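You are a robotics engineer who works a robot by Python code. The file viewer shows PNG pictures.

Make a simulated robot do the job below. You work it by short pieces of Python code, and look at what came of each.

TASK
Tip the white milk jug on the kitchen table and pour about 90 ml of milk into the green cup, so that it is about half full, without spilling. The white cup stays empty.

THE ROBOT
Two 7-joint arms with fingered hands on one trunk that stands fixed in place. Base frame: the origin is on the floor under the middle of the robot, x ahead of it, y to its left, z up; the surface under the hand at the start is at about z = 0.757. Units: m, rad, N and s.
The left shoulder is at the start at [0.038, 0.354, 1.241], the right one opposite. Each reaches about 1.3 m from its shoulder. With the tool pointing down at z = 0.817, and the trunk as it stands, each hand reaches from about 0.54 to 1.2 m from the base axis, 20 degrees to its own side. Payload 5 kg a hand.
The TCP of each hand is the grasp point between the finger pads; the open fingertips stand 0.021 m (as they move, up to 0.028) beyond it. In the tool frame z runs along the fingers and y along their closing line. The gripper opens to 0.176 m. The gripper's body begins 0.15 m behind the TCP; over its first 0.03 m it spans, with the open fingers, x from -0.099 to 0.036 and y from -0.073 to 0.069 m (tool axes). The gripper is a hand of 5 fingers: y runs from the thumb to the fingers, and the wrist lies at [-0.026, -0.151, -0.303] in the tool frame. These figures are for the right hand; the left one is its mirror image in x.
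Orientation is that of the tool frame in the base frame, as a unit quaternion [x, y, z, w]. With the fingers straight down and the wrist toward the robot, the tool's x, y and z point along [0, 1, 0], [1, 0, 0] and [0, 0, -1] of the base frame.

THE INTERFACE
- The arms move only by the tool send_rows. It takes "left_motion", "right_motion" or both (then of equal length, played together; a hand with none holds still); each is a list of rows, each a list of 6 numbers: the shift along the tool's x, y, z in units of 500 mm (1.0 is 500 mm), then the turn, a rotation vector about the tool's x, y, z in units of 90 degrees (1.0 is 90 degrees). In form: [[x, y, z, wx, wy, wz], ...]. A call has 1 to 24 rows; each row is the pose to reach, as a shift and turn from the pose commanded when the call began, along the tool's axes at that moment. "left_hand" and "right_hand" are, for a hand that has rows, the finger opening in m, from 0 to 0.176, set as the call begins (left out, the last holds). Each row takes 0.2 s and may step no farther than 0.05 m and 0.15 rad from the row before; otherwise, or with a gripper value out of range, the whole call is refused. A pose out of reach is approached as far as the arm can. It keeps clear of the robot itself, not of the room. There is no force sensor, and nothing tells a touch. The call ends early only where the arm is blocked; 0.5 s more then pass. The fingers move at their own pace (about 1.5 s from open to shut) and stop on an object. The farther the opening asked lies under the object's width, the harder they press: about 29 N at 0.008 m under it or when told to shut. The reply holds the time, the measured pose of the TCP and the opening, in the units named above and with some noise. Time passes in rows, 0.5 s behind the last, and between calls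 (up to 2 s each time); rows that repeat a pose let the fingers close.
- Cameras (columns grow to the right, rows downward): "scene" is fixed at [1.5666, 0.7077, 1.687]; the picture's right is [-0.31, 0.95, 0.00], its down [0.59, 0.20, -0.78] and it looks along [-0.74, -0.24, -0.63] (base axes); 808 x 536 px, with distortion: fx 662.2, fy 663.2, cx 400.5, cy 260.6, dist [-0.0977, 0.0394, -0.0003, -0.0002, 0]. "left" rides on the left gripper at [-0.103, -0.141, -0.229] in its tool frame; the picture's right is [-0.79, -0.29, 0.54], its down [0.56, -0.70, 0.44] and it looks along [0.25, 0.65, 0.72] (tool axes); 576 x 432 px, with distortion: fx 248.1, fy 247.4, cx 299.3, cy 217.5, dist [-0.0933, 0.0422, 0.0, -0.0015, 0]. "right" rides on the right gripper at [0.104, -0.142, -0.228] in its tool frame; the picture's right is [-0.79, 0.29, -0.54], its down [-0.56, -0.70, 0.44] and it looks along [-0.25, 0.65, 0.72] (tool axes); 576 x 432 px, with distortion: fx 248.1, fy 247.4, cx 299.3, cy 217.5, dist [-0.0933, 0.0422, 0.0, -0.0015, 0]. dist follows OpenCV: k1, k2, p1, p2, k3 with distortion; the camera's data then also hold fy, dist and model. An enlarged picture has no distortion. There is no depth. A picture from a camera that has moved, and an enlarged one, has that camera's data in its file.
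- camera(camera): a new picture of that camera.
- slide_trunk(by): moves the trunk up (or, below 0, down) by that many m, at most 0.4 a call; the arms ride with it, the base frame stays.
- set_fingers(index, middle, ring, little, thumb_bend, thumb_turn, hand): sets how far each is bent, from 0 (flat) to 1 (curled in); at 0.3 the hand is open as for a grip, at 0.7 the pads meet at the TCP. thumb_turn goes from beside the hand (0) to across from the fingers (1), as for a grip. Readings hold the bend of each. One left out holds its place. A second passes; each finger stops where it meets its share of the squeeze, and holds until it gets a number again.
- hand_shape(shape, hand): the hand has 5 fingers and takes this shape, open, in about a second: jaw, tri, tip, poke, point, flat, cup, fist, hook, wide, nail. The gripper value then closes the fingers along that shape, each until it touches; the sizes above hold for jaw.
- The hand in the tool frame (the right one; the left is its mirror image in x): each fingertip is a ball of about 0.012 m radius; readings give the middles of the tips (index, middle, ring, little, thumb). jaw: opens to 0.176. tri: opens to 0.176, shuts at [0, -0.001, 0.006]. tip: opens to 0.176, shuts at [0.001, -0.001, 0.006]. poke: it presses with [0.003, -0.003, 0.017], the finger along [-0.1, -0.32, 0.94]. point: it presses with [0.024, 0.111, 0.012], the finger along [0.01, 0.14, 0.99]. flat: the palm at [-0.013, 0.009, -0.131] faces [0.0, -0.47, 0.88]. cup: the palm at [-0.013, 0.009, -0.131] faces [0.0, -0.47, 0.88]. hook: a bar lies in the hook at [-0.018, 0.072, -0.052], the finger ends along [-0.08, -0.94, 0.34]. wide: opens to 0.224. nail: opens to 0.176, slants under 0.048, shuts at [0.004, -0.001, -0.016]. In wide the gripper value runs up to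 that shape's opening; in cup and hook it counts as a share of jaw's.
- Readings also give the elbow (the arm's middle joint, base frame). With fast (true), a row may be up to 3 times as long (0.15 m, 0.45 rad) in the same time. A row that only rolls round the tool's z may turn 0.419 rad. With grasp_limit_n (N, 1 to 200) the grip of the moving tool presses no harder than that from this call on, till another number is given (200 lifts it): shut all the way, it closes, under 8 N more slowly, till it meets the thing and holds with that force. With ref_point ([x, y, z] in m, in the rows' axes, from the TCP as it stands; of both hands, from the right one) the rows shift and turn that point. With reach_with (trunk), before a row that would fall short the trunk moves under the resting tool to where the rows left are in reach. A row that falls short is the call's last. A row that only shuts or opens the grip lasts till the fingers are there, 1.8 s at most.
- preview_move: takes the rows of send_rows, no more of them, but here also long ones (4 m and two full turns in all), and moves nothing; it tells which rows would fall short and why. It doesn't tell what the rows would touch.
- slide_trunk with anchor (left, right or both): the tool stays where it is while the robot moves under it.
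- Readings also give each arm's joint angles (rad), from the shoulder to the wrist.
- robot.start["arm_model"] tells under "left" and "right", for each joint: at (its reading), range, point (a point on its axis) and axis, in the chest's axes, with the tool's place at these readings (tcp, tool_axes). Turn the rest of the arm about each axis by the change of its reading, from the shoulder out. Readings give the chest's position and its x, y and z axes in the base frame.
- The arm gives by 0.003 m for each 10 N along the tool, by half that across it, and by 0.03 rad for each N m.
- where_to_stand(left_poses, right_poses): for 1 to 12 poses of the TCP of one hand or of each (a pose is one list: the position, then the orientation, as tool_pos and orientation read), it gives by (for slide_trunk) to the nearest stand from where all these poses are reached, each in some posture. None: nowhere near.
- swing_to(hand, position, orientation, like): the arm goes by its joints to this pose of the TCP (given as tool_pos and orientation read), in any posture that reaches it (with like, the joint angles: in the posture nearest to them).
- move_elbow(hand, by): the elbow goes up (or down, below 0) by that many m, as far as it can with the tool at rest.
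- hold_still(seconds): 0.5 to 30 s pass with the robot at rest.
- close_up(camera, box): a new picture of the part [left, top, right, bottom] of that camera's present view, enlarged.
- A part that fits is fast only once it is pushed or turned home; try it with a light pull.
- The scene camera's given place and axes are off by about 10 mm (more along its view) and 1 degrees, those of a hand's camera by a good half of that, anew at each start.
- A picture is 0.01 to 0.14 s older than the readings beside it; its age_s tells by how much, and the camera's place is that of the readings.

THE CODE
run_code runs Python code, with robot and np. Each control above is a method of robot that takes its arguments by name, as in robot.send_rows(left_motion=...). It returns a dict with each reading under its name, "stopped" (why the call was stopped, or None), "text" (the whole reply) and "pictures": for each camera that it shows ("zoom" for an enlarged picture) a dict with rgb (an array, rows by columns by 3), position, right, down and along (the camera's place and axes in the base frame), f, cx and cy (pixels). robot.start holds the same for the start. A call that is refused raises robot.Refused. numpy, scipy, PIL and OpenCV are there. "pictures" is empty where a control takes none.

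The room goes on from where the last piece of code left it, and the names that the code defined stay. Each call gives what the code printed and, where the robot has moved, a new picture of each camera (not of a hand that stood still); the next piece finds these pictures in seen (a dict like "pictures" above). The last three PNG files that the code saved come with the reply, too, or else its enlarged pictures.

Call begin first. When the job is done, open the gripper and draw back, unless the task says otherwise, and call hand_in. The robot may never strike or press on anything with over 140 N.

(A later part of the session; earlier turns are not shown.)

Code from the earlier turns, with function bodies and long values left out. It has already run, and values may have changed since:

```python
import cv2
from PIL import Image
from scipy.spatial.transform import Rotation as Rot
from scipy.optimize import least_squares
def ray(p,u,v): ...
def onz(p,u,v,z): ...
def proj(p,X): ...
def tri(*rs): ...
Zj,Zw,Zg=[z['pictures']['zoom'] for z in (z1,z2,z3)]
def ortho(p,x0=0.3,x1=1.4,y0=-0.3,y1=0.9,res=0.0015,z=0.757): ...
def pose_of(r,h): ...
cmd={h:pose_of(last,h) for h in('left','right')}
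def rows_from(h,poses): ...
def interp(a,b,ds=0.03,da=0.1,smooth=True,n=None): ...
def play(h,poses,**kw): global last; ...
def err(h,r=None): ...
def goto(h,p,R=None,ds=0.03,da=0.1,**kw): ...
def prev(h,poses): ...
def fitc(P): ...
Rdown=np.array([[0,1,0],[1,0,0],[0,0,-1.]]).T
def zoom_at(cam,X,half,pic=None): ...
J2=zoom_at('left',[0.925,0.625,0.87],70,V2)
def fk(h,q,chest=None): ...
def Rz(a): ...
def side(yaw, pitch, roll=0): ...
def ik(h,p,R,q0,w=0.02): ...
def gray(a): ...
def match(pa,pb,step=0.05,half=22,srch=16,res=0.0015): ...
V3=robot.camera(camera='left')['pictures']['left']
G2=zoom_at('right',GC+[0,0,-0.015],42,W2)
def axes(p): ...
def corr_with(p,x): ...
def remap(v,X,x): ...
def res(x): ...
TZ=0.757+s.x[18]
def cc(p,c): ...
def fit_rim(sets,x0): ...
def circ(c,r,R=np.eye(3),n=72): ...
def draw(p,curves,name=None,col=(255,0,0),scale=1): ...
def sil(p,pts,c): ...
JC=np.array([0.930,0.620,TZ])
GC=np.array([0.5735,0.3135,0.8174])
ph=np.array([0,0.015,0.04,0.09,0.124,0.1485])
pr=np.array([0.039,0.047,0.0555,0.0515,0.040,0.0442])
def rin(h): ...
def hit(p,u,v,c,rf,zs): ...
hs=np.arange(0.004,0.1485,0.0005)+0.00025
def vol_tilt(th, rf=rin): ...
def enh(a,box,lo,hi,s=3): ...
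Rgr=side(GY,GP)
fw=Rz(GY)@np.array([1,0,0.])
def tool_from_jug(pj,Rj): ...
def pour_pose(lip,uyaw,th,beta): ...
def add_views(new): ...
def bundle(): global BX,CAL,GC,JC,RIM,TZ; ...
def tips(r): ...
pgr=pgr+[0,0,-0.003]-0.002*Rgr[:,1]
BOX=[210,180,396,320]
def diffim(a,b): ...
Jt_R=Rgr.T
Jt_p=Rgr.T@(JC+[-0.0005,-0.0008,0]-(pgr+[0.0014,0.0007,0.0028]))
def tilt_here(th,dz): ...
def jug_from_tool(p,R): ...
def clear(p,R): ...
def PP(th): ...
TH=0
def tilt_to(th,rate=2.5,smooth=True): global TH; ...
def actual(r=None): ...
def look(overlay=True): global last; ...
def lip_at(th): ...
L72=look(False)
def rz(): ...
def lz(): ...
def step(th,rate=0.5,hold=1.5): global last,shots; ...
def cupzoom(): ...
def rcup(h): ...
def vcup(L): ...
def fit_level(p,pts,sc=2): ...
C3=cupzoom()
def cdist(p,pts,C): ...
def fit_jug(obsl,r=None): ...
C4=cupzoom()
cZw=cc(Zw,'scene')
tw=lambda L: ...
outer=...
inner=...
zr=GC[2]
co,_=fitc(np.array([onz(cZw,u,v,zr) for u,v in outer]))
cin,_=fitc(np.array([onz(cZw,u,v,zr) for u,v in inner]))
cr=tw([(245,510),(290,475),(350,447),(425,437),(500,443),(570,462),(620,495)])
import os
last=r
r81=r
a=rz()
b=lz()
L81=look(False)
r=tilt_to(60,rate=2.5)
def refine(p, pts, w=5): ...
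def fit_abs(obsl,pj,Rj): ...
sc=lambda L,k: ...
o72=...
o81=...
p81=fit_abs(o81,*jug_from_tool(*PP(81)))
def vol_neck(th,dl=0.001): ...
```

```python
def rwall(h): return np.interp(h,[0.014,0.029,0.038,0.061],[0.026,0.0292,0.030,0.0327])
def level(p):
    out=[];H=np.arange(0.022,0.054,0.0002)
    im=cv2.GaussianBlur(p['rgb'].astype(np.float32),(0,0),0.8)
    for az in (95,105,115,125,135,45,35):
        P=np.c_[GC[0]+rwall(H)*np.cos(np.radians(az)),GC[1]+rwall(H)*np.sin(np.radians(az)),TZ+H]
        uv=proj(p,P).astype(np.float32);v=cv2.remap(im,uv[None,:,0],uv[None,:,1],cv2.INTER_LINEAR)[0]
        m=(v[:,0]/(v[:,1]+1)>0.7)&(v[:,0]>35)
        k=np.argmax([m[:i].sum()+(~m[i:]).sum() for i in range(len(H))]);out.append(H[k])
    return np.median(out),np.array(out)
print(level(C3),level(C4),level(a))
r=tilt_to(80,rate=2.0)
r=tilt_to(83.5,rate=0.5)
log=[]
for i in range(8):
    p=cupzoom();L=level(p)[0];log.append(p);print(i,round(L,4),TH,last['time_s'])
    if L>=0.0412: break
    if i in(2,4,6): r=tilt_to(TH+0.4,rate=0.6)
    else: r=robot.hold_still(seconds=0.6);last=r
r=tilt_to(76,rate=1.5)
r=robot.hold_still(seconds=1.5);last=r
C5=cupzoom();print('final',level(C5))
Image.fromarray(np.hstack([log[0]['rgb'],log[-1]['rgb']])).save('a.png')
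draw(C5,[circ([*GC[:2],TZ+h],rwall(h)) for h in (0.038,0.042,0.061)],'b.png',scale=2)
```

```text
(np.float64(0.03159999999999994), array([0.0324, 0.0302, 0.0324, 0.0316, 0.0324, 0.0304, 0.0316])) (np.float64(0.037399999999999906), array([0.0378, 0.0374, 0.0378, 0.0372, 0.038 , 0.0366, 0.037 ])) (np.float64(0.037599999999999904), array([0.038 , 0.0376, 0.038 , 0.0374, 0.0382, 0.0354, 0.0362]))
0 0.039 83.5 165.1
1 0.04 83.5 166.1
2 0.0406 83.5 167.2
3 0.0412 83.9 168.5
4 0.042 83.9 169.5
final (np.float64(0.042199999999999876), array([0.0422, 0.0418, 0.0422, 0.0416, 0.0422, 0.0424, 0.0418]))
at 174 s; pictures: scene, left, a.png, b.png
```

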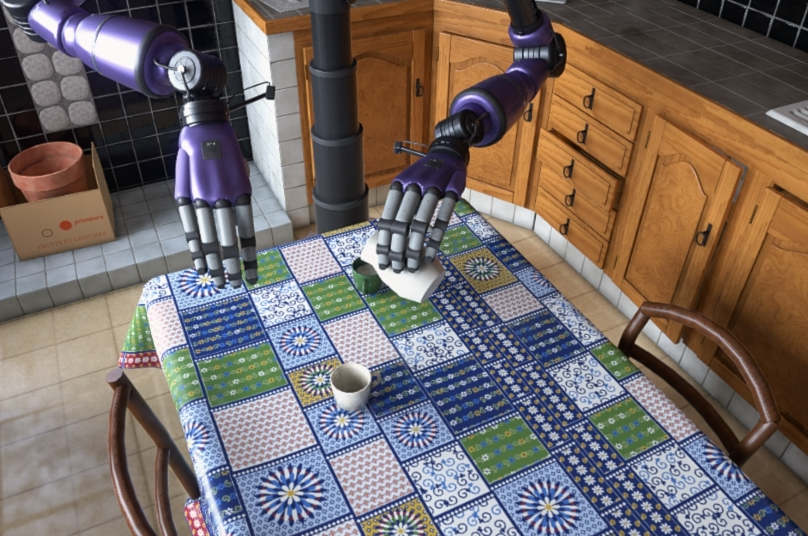

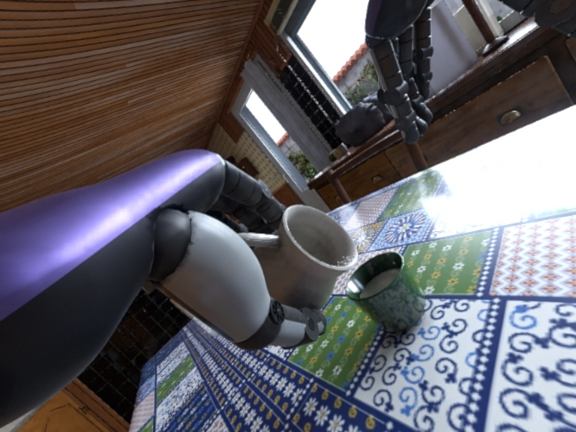

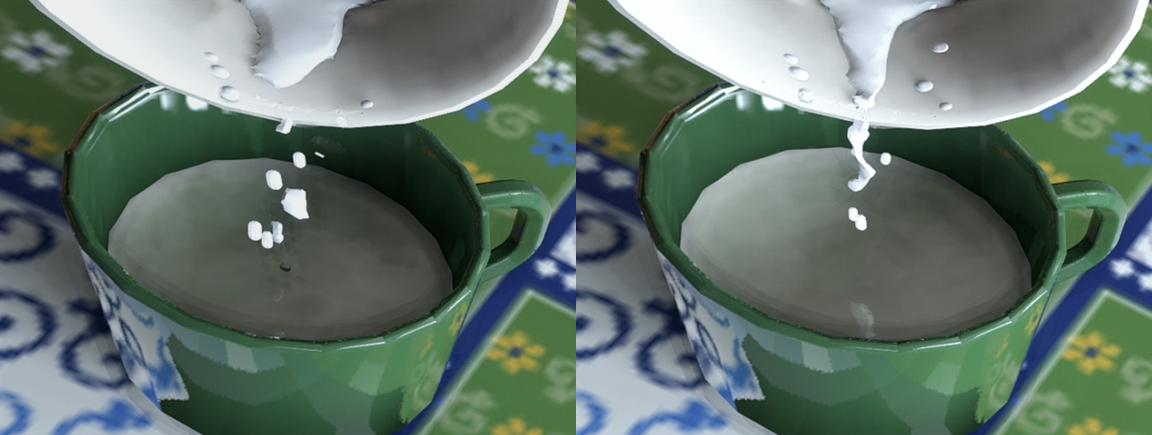

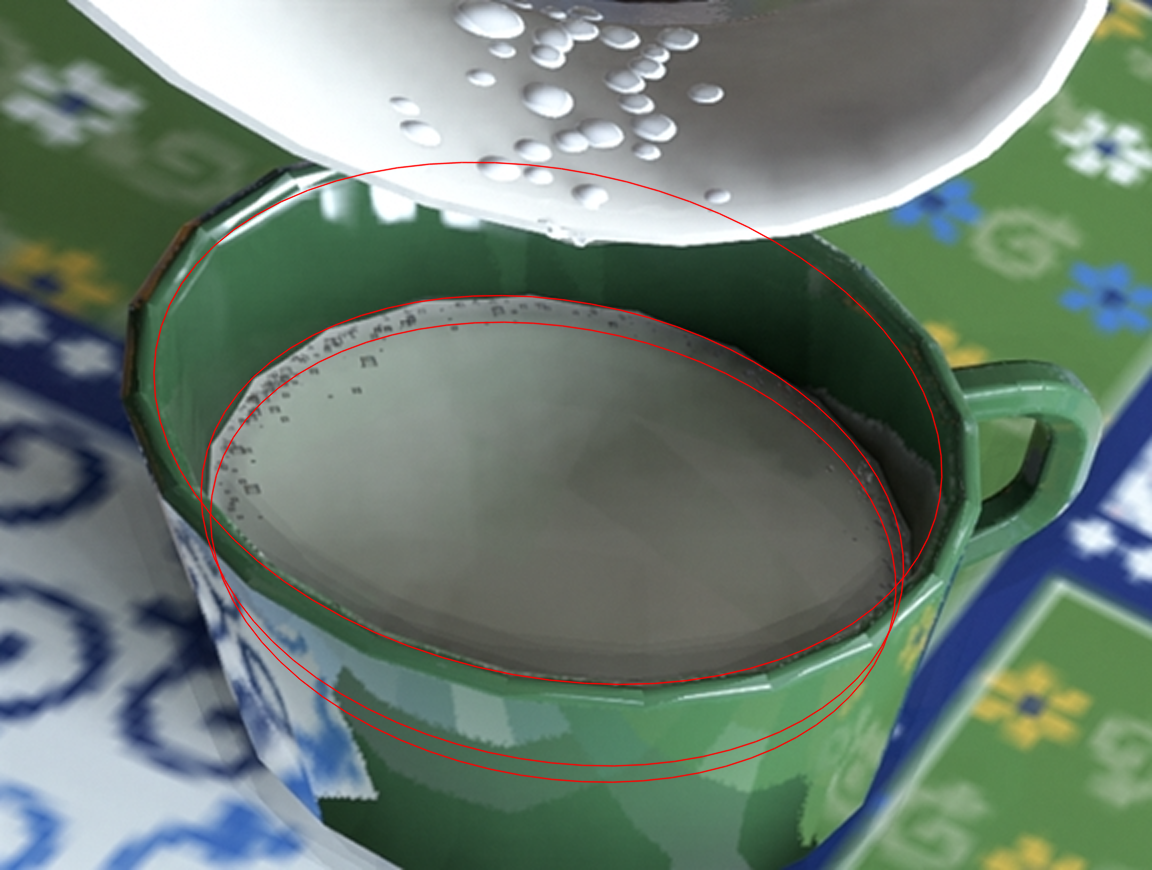

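```python
r=tilt_to(62,rate=1.5)
r=robot.hold_still(seconds=1.0);last=r
ps=[]
for s in np.linspace(0,1,23)[1:]:
    s=s*s*(3-2*s);p,R=PP(62*(1-s));ps.append((p+[0,0,0.02*min(1,3*s)],R))
r=play('left',ps);TH=0;print(err('left'))
r=goto('left',pgr+[0,0,0.10],Rgr,ds=0.025)
r=goto('left',pgr+[0,0,0.035],Rgr,ds=0.012)
r=robot.hold_still(seconds=1.0);last=r;print(r['left_opening'],r['left_fingertips'])
def three():
    A=cc(robot.close_up(camera='scene',box=[380,345,590,485])['pictures']['zoom'],'scene')
    B=cc(robot.close_up(camera='right',box=[190,0,310,90])['pictures']['zoom'],'right')
    C=cc(robot.close_up(camera='left',box=BOX)['pictures']['zoom'],'left')
    return A,B,C
A,B,C=three()
Jt_p0,Jt_R0=Jt_p.copy(),Jt_R.copy()
p,R=pose_of(r81,'left');Jt_p=R.T@(p81[0]-p);Jt_R=R.T@p81[1]
def show3(A,B,C,hsel=(0,2,5)):
    pj,Rj=jug_from_tool(*pose_of(last,'left'));cur=[circ(pj+Rj@[0,0,ph[i]],pr[i],Rj) for i in hsel]
    print('base',pj-JC,'axis',Rj[:,2],np.degrees(np.arccos(Rj[2,2])))
    draw(A,cur,'a.png',scale=1.5);draw(B,cur,'b.png',scale=2);draw(C,cur,'c.png',scale=2)
show3(A,B,C)
```

```text
(array([ 0.0004, -0.0002,  0.0008]), array([0.1355, 0.1968, 0.0158]))
left at [0.9303, 0.6161, 0.9419] err [0.0011 0.001  0.003 ] [ 0.1018 -0.1438 -0.1053] elbow [0.1438, 0.7034, 1.1221] q [0.253, 0.794, -0.337, 1.34, 0.789, -0.108, 1.403] t 189.1
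left at [0.9288, 0.6142, 0.8759] err [-0.0004 -0.0009  0.002 ] [-0.0818  0.2685 -0.0326] elbow [0.1602, 0.6944, 1.125] q [0.311, 0.782, -0.489, 1.197, 0.838, 0.033, 1.389] t 191.5
0.0909 [[-0.0102, 0.0584, 0.0072], [0.0196, 0.0606, 0.0068], [0.0474, 0.0616, 0.0], [0.0744, 0.0584, -0.0205], [0.0001, -0.0598, 0.005]]
base [ 0.002  -0.0102  0.0315] axis [-0.0192  0.0633  0.9978] 3.791737358548208
at 192 s; pictures: scene, left, a.png, b.png, c.png
```

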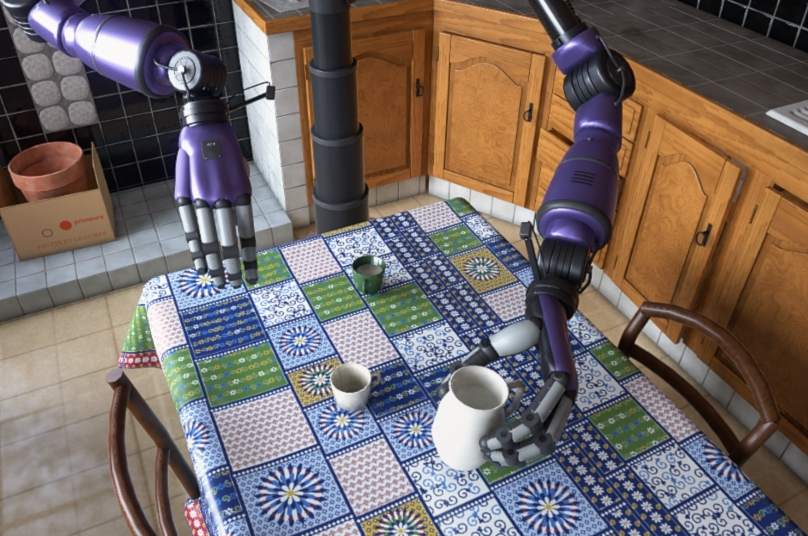

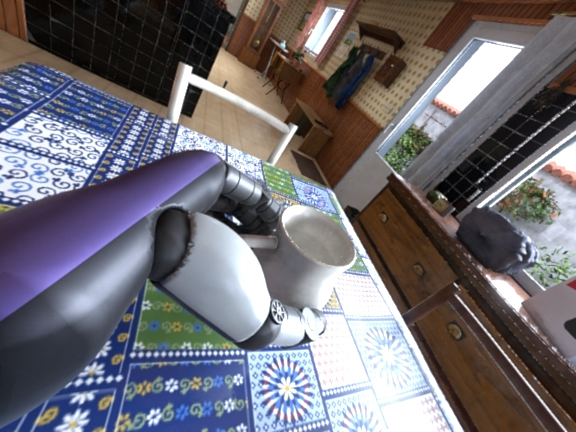

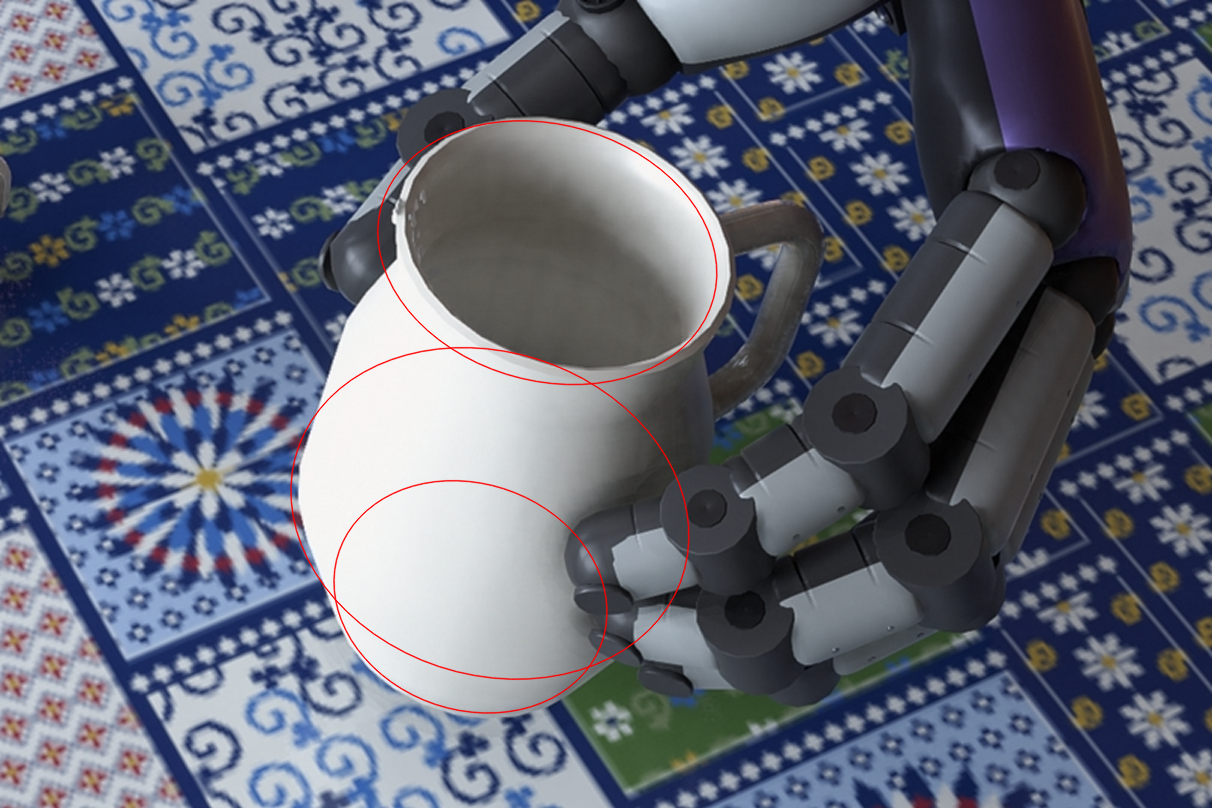

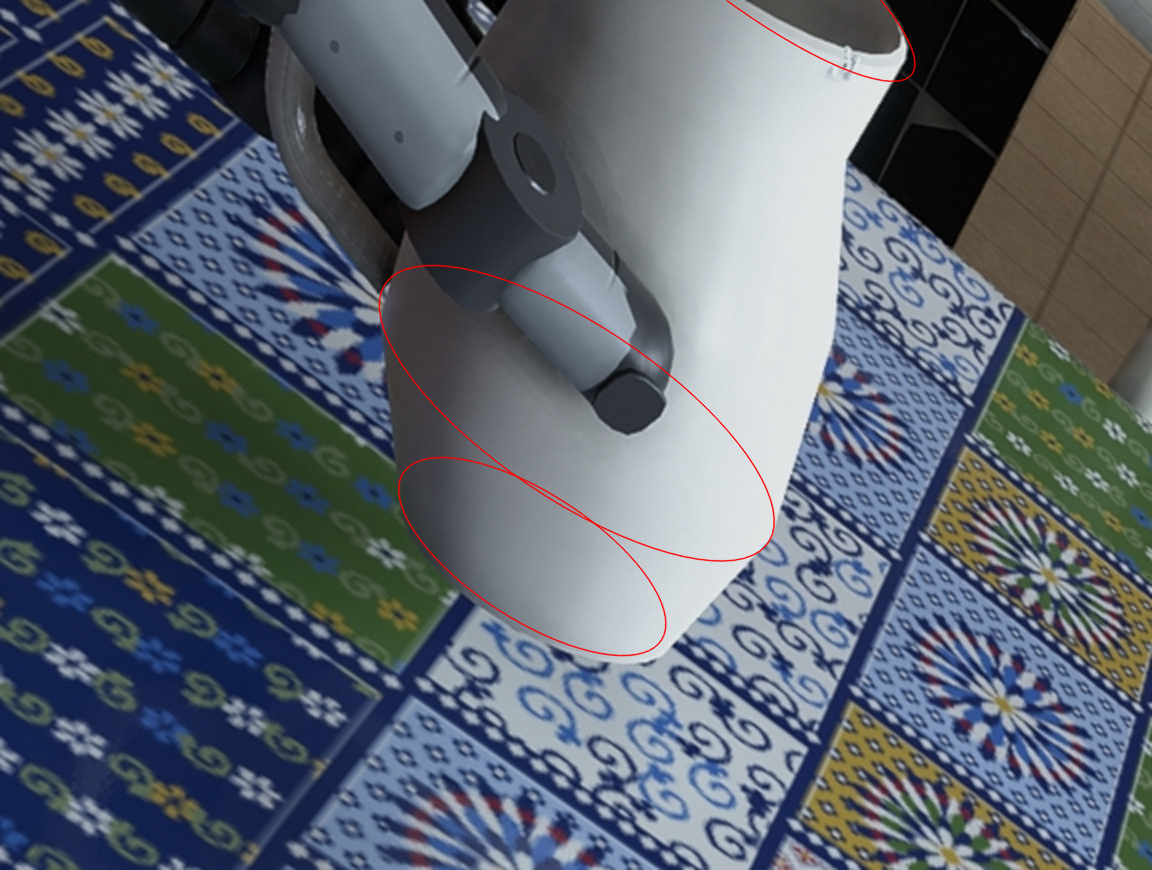

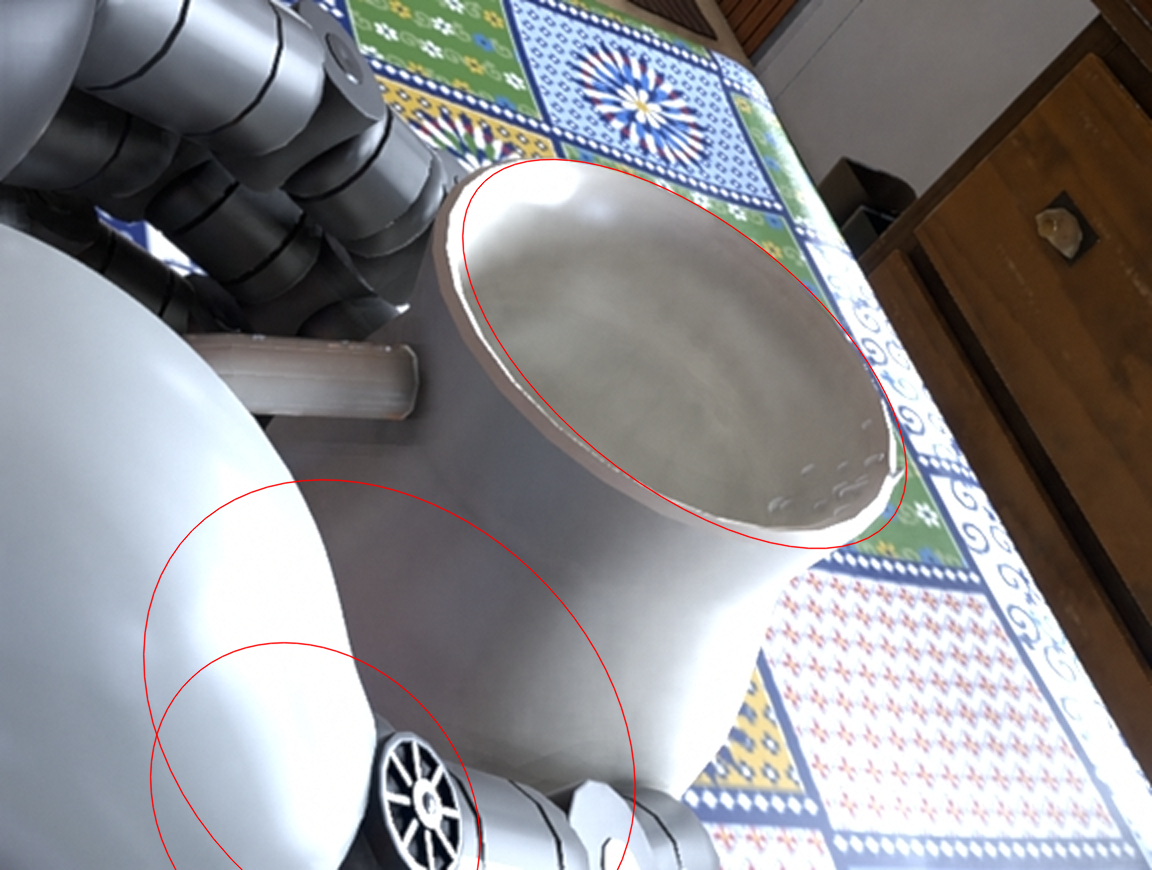

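```python
oo=[(A,refine(A,sc([(396,235),(405,180),(440,140),(490,120),(550,117),(615,135),(675,170),(715,215),(735,265),(728,310),(700,348),(655,372)],1.5),2),0.1485,0.0442),
    (B,refine(B,sc([(400,490),(430,555),(480,607),(545,645),(610,663),(650,660)],2),2),0,0.039),
    (B,sc([(890,5),(905,35),(905,58)],2),0.1485,0.0442),
    (C,sc([(433,240),(447,192),(485,165),(545,157),(620,172),(700,207),(770,257),(835,325),(880,395),(897,455),(888,505),(850,535),(790,546),(720,535),(640,505),(560,450),(495,385),(450,310)],2),0.1485,0.0442)]
pn,Rn=fit_abs(oo,*jug_from_tool(*pose_of(last,'left')))
p,R=pose_of(last,'left');Jt_p=R.T@(pn-p);Jt_R=R.T@Rn
print(pn-JC,Rn[:,2],Rot.from_matrix(Rn).as_euler('xyz',degrees=True))
pd,Rd=tool_from_jug(JC+[0,0,0.02],np.eye(3))
print(pd,pd+np.array(last['left_fingertips'])@Rd.T-[0,0,TZ+0.02])
r=goto('left',pd,Rd,ds=0.005,da=0.02)
A,B,C=three();show3(A,B,C)
```

```text
rms 1.0980922172641412 tilt 6.524504362733727 yaw 109.3581616405243
[ 0.0017 -0.0138  0.0313] [-0.0377  0.1072  0.9935] [-6.161  -2.1514  0.182 ]
[0.9305 0.6189 0.8651] [[0.9776 0.6545 0.0952]
 [0.9701 0.6661 0.0687]
 [0.958  0.68   0.0467]
 [0.934  0.6985 0.0312]
 [0.8938 0.5718 0.0809]]
left at [0.9308, 0.6199, 0.8655] err [0.0003 0.001  0.0004] [ 0.1742 -0.1309 -0.0598] elbow [0.1603, 0.6844, 1.1093] q [0.29, 0.745, -0.398, 1.216, 0.747, -0.068, 1.316] t 194.7
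base [0.0005 0.0012 0.0204] axis [-0.0023 -0.003   1.    ] 0.2178749468375134
at 195 s; pictures: scene, left, a.png, b.png, c.png
```

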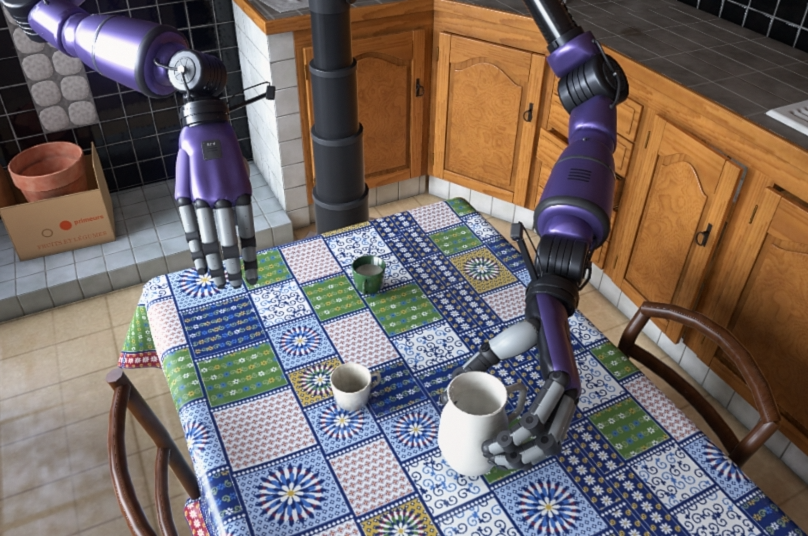

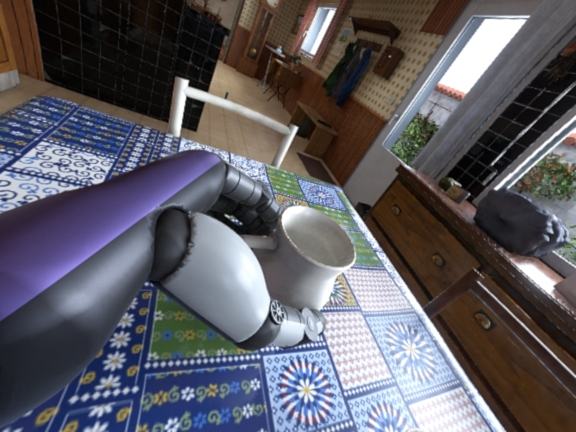

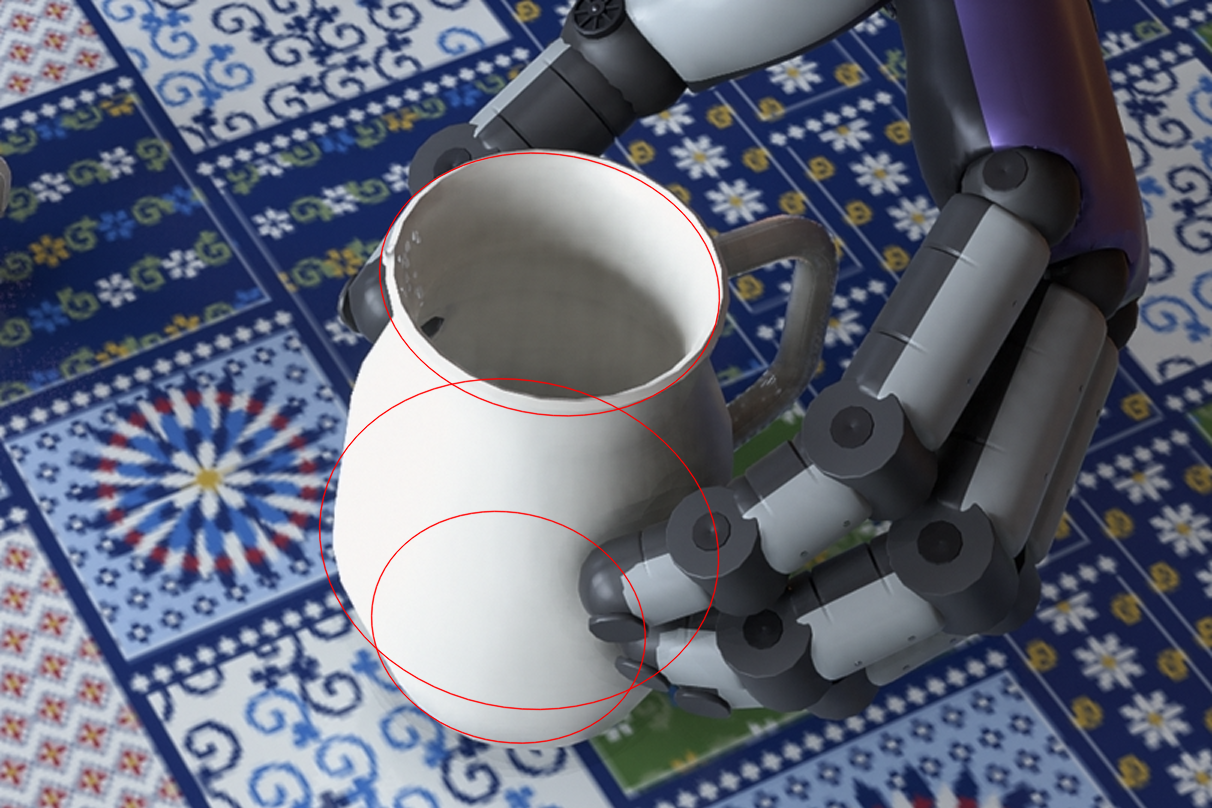

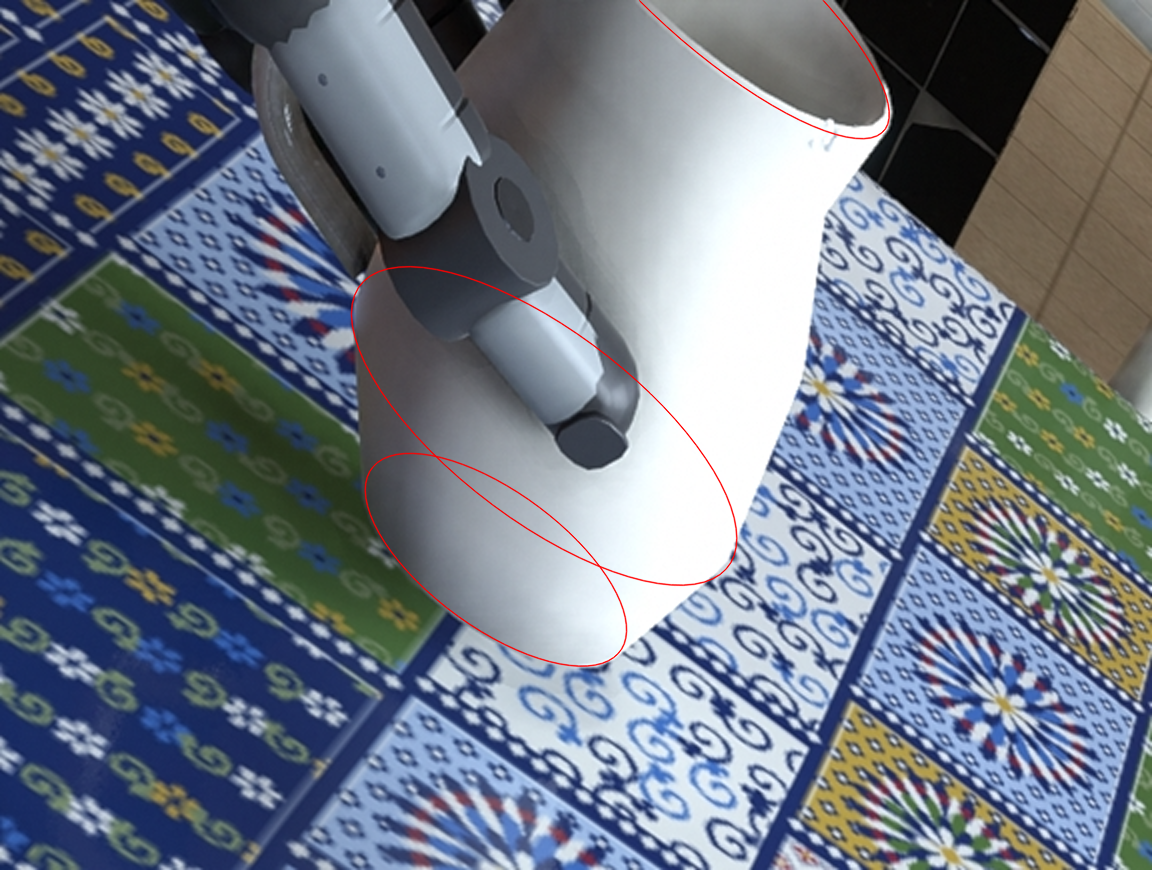

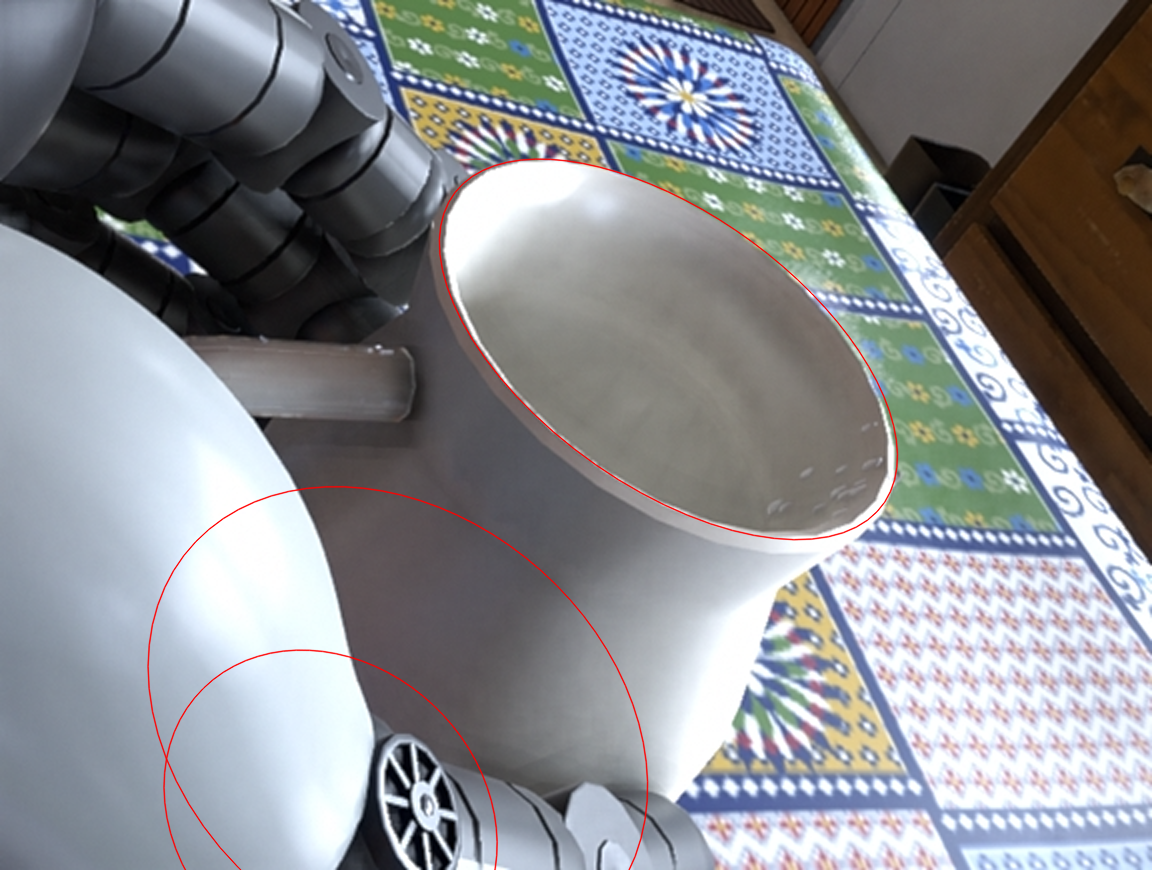

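```python
r=goto('left',pd-[0.001,0.001,0.014],Rd,ds=0.003)
prevB=None
for dz in (0.017,0.0195,0.022):
    r=goto('left',pd-[0.001,0.001,dz],Rd,ds=0.0015)
    Bn=robot.close_up(camera='right',box=[190,0,310,90])['pictures']['zoom']
    if prevB is not None: Image.fromarray(diffim(prevB,Bn)).save(f'd{int(dz*1e4)}.png')
    prevB=Bn
Cn=robot.close_up(camera='left',box=BOX)['pictures']['zoom']
Image.fromarray(diffim(C,Cn)).save('c.png')
```

```text
left at [0.9295, 0.6178, 0.8512] err [-0.     -0.0001  0.0001] [ 0.1742 -0.1309 -0.0598] elbow [0.1624, 0.6803, 1.1094] q [0.298, 0.74, -0.424, 1.187, 0.756, -0.037, 1.312] t 196.8
left at [0.9299, 0.6192, 0.8499] err [0.0004 0.0013 0.0018] [ 0.1742 -0.1309 -0.0598] elbow [0.1641, 0.6782, 1.1077] q [0.298, 0.738, -0.424, 1.183, 0.756, -0.035, 1.311] t 197.9
left at [0.9313, 0.6173, 0.8483] err [ 0.0018 -0.0006  0.0027] [ 0.1742 -0.1309 -0.0598] elbow [0.1633, 0.6795, 1.1108] q [0.304, 0.737, -0.433, 1.176, 0.757, -0.028, 1.311] t 198.9
left at [0.9298, 0.6168, 0.8449] err [ 0.0003 -0.0011  0.0018] [ 0.0282 -0.2421 -0.1342] elbow [0.1633, 0.6795, 1.1108] q [0.304, 0.737, -0.436, 1.171, 0.759, -0.024, 1.311] t 199.7
at 200 s; pictures: scene, left, d195.png, d220.png, c.png
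```

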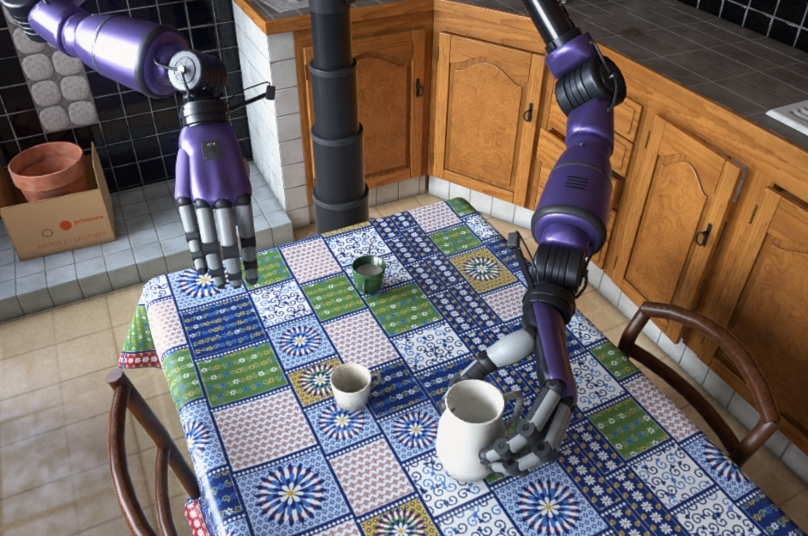

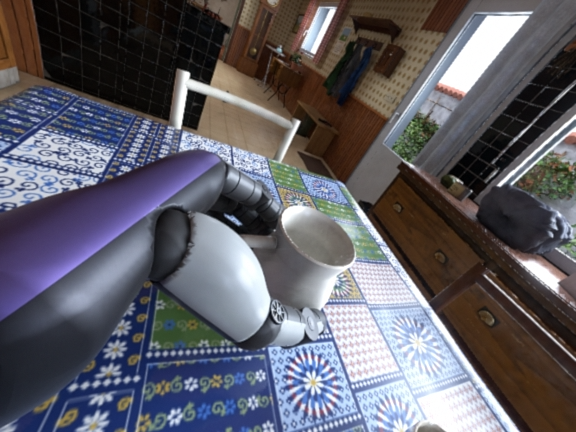

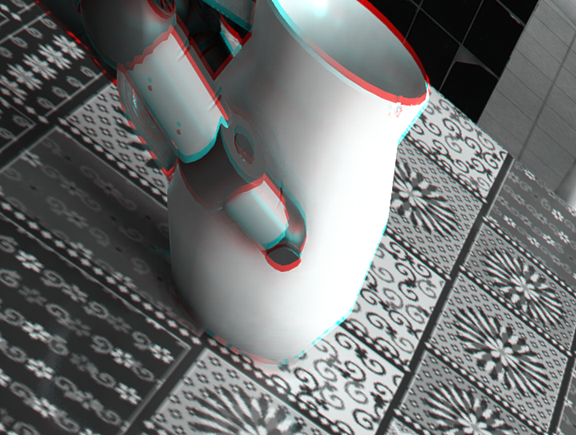

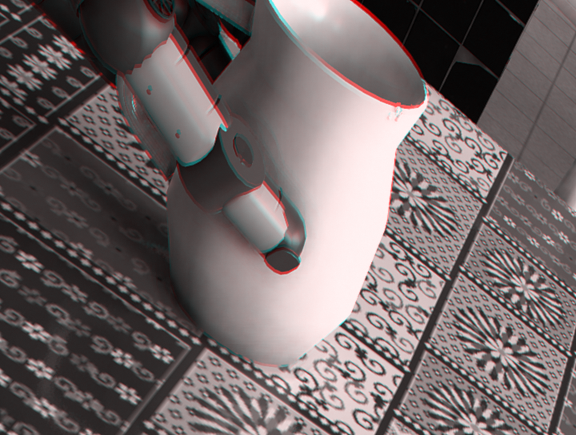

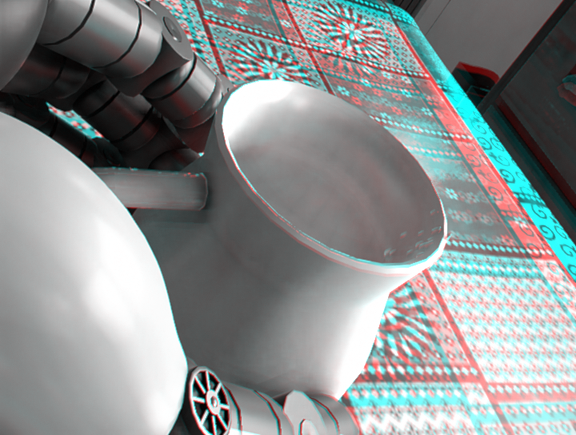

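```python
r=goto('left',pd-[0.001,0.001,0.024],Rd,ds=0.001)
Bn=robot.close_up(camera='right',box=[190,0,310,90])['pictures']['zoom']
Image.fromarray(cv2.resize(diffim(prevB,Bn),None,fx=2,fy=2)).save('a.png');prevB=Bn
An=robot.close_up(camera='scene',box=[410,360,550,500])['pictures']['zoom']
Image.fromarray(diffim(Zj,An)).save('b.png')
```

```text
left at [0.9304, 0.6189, 0.8441] err [0.0009 0.001  0.003 ] [ 0.1742 -0.1309 -0.0598] elbow [0.1678, 0.6792, 1.1115] q [0.309, 0.74, -0.449, 1.166, 0.764, -0.017, 1.312] t 201.0
at 201 s; pictures: scene, a.png, b.png
```

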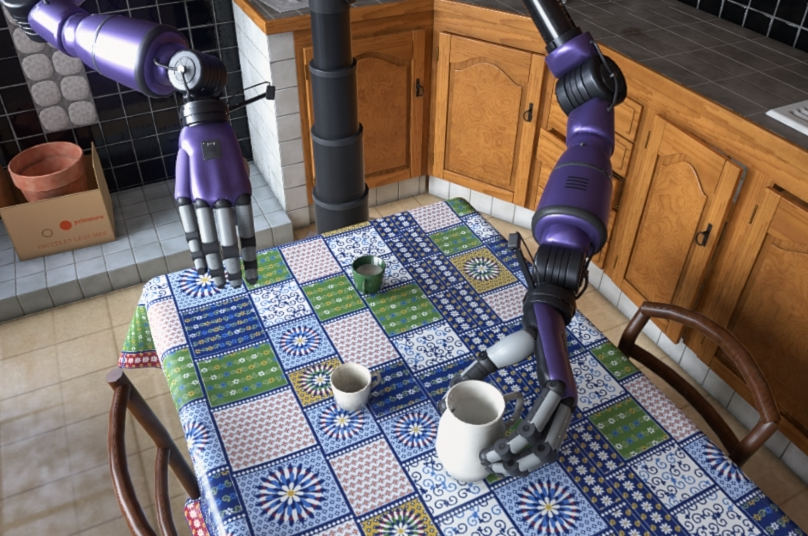

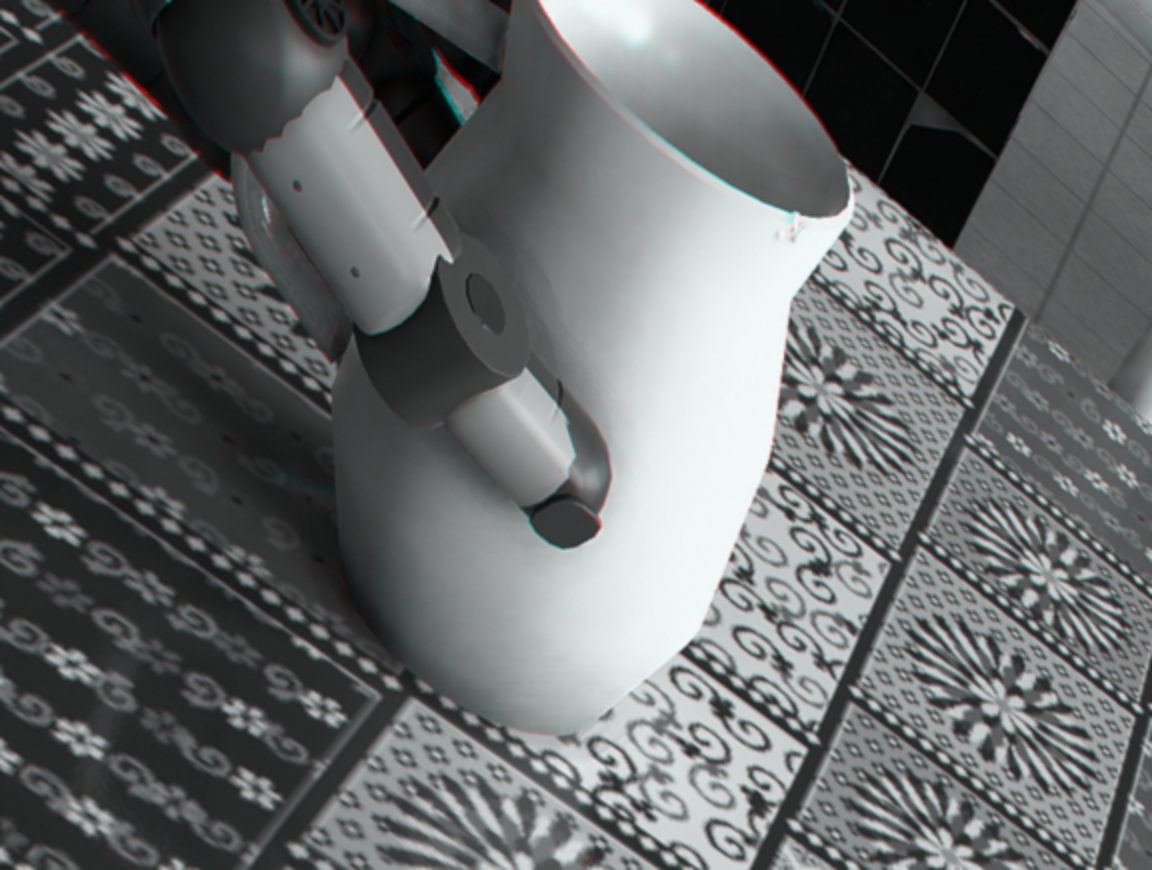

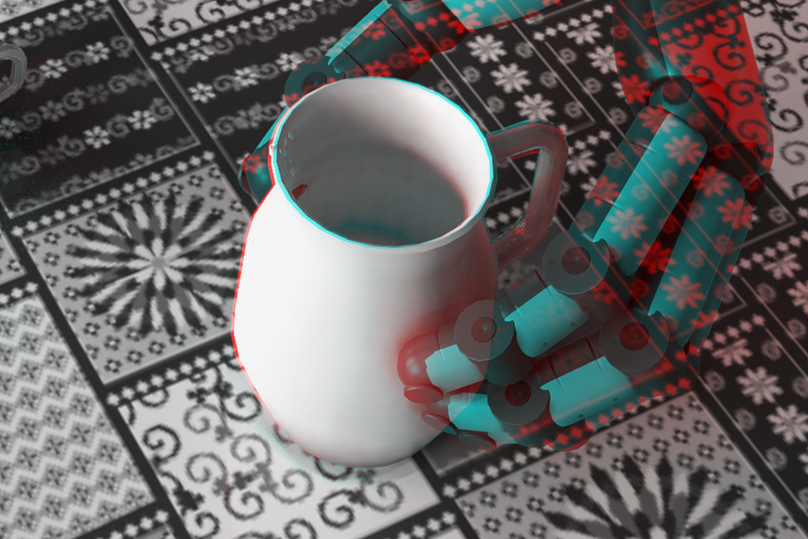

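```python
pc,Rc=cmd['left']
r=play('left',[(pc,Rc)]*3,left_hand=0.10)
r=play('left',[(pc+[0,0,0.002],Rc)]*3,left_hand=0.125)
r=play('left',[(pc+[0,0,0.004],Rc)]*5,left_hand=0.176);print(r['left_opening'])
r=goto('left',pc-0.07*fw+[0,0,0.015],Rc,ds=0.012)
r=goto('left',pc-0.15*fw+[0,0,0.05],Rc,ds=0.02)
r=goto('left',pc-0.16*fw+[0,0,0.20],Rc,ds=0.03)
An=robot.close_up(camera='scene',box=[410,360,550,500])['pictures']['zoom']
Gn=robot.close_up(camera='scene',box=[325,230,415,320])['pictures']['zoom']
Wn=robot.close_up(camera='scene',box=[310,340,400,430])['pictures']['zoom']
```

```text
0.1695
left at [0.8769, 0.6656, 0.858] err [-0.0006  0.0008  0.0019] [ 0.2667  0.1068 -0.0627] elbow [0.1205, 0.721, 1.1349] q [0.197, 0.855, -0.422, 1.257, 0.815, 0.019, 1.346] t 206.6
left at [0.8197, 0.7185, 0.8918] err [0.0017 0.0002 0.0007] [ 0.2667  0.1068 -0.0627] elbow [0.0684, 0.7639, 1.1839] q [0.045, 1.004, -0.36, 1.367, 0.881, 0.063, 1.396] t 208.6
left at [0.8109, 0.725, 1.0424] err [0.0003 0.     0.0013] [ 0.1401  0.0531 -0.1006] elbow [0.0271, 0.8021, 1.2386] q [-0.138, 1.11, -0.033, 1.634, 0.84, -0.169, 1.51] t 211.5
at 212 s; pictures: scene, left, 230_zoom.png, 231_zoom.png, 232_zoom.png
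```

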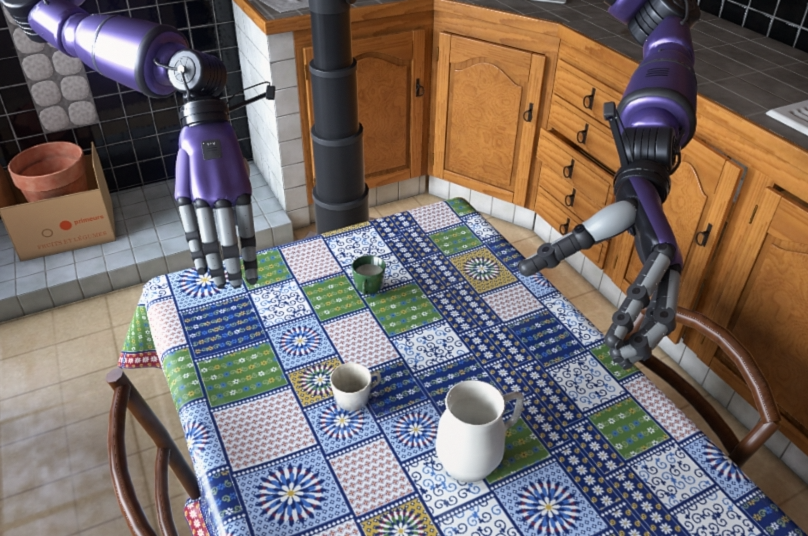

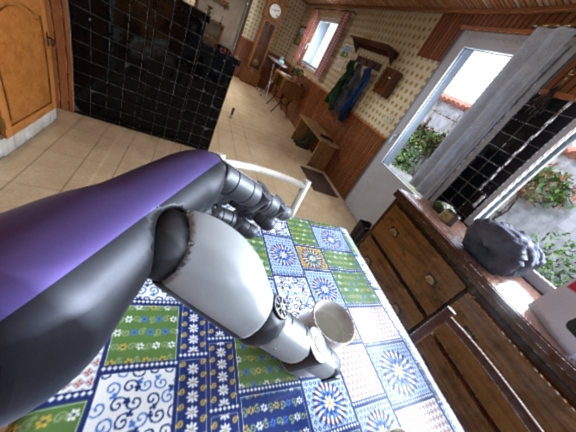

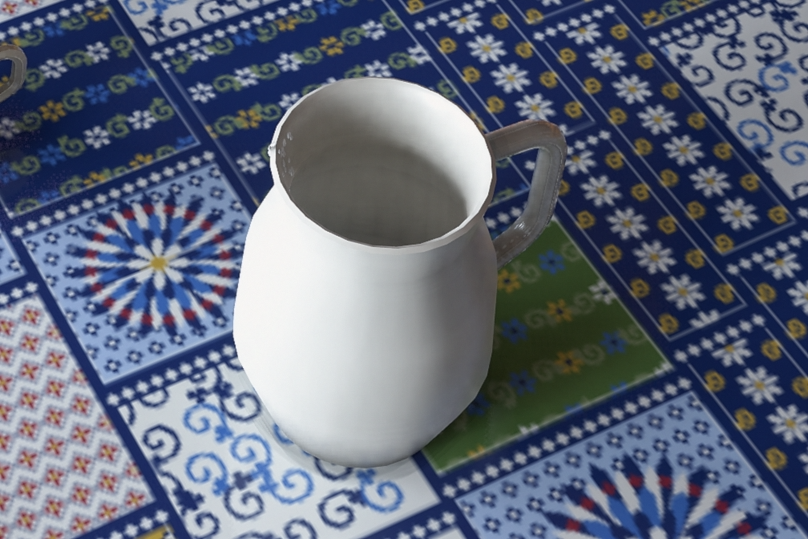

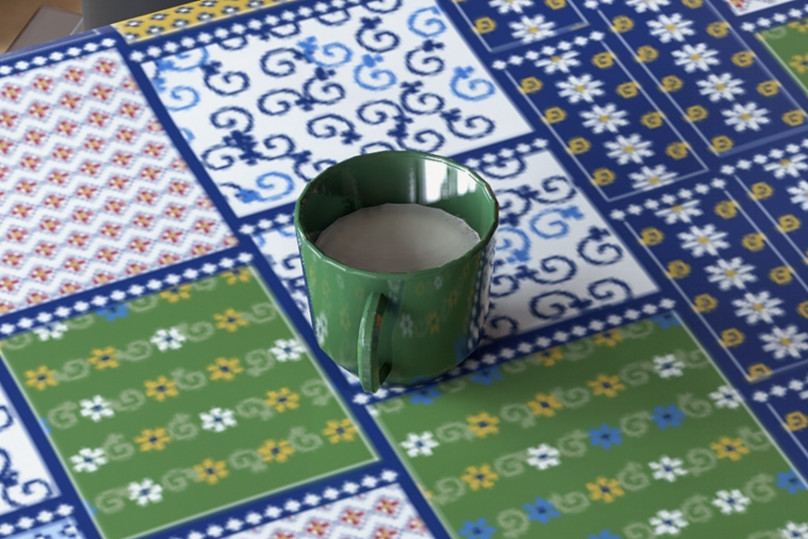

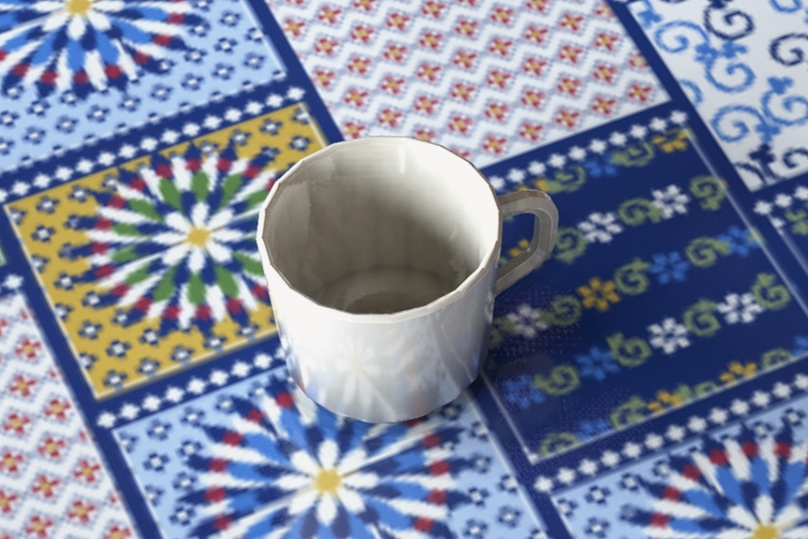

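```python
G2n=robot.close_up(camera='right',box=[50,105,200,218])['pictures']['zoom']
print('cup level',level(cupzoom())[0])
r=goto('left',[0.80,0.73,1.07],side(-50,50),ds=0.04,da=0.12)
r=goto('left',[0.85,0.70,1.07],Rdown,ds=0.04,da=0.12)
V3n=robot.camera(camera='left')['pictures']['left']
J3n=cc(zoom_at('left',JC+[0,0,0.12],40,V3n),'left')
r=goto('left',[1.0,0.72,1.03],Rdown,ds=0.04)
V2n=robot.camera(camera='left')['pictures']['left']
J2n=cc(zoom_at('left',[0.925,0.625,0.87],70,V2n),'left')
Jn_=JC+[0,0.001,0]
cur=lambda c,L:[circ(c+[0,0,h],rin(h)) for h in L]+[circ(c+[0,0,0.1485],0.0442)]
Image.fromarray(np.hstack([draw(cc(J2,'left'),cur(JC,[0.041]),scale=1.5),draw(J2n,cur(Jn_,[0.041,0.03]),scale=1.5)])).save('a.png')
o=draw(cc(V3,'left'),cur(JC,[0.041]),scale=6);u,v=proj(cc(V3,'left'),JC+[0,0,0.12])[0]*6
o=cv2.resize(o[int(v-240):int(v+240),int(u-320):int(u+320)],(864,652))
Image.fromarray(np.hstack([o,draw(J3n,cur(Jn_,[0.041,0.03]),scale=1.5)[:652]])).save('b.png')
Image.fromarray(cv2.resize(G2n['rgb'],None,fx=2,fy=2)).save('c.png')
```

```text
cup level 0.042199999999999876
left at [0.802, 0.7309, 1.0712] err [0.002  0.0009 0.0012] [-0.3182  0.1173 -0.2367] elbow [0.0739, 0.8464, 1.3665] q [0.201, 1.389, -0.363, 1.677, 1.127, -0.522, 1.262] t 217.3
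left at [0.8507, 0.7001, 1.0713] err [0.0007 0.0001 0.0013] [-0.    -0.     0.081] elbow [0.229, 0.7825, 1.3099] q [0.824, 1.08, -0.642, 1.477, 1.075, -1.117, 0.223] t 221.1
left at [1.0001, 0.7185, 1.0328] err [ 0.0001 -0.0015  0.0028] [ 0.081   0.2431 -0.    ] elbow [0.3762, 0.673, 1.3088] q [1.1, 0.74, -0.707, 0.843, 1.023, -1.044, -0.105] t 223.6
at 224 s; pictures: scene, left, a.png, b.png, c.png
```

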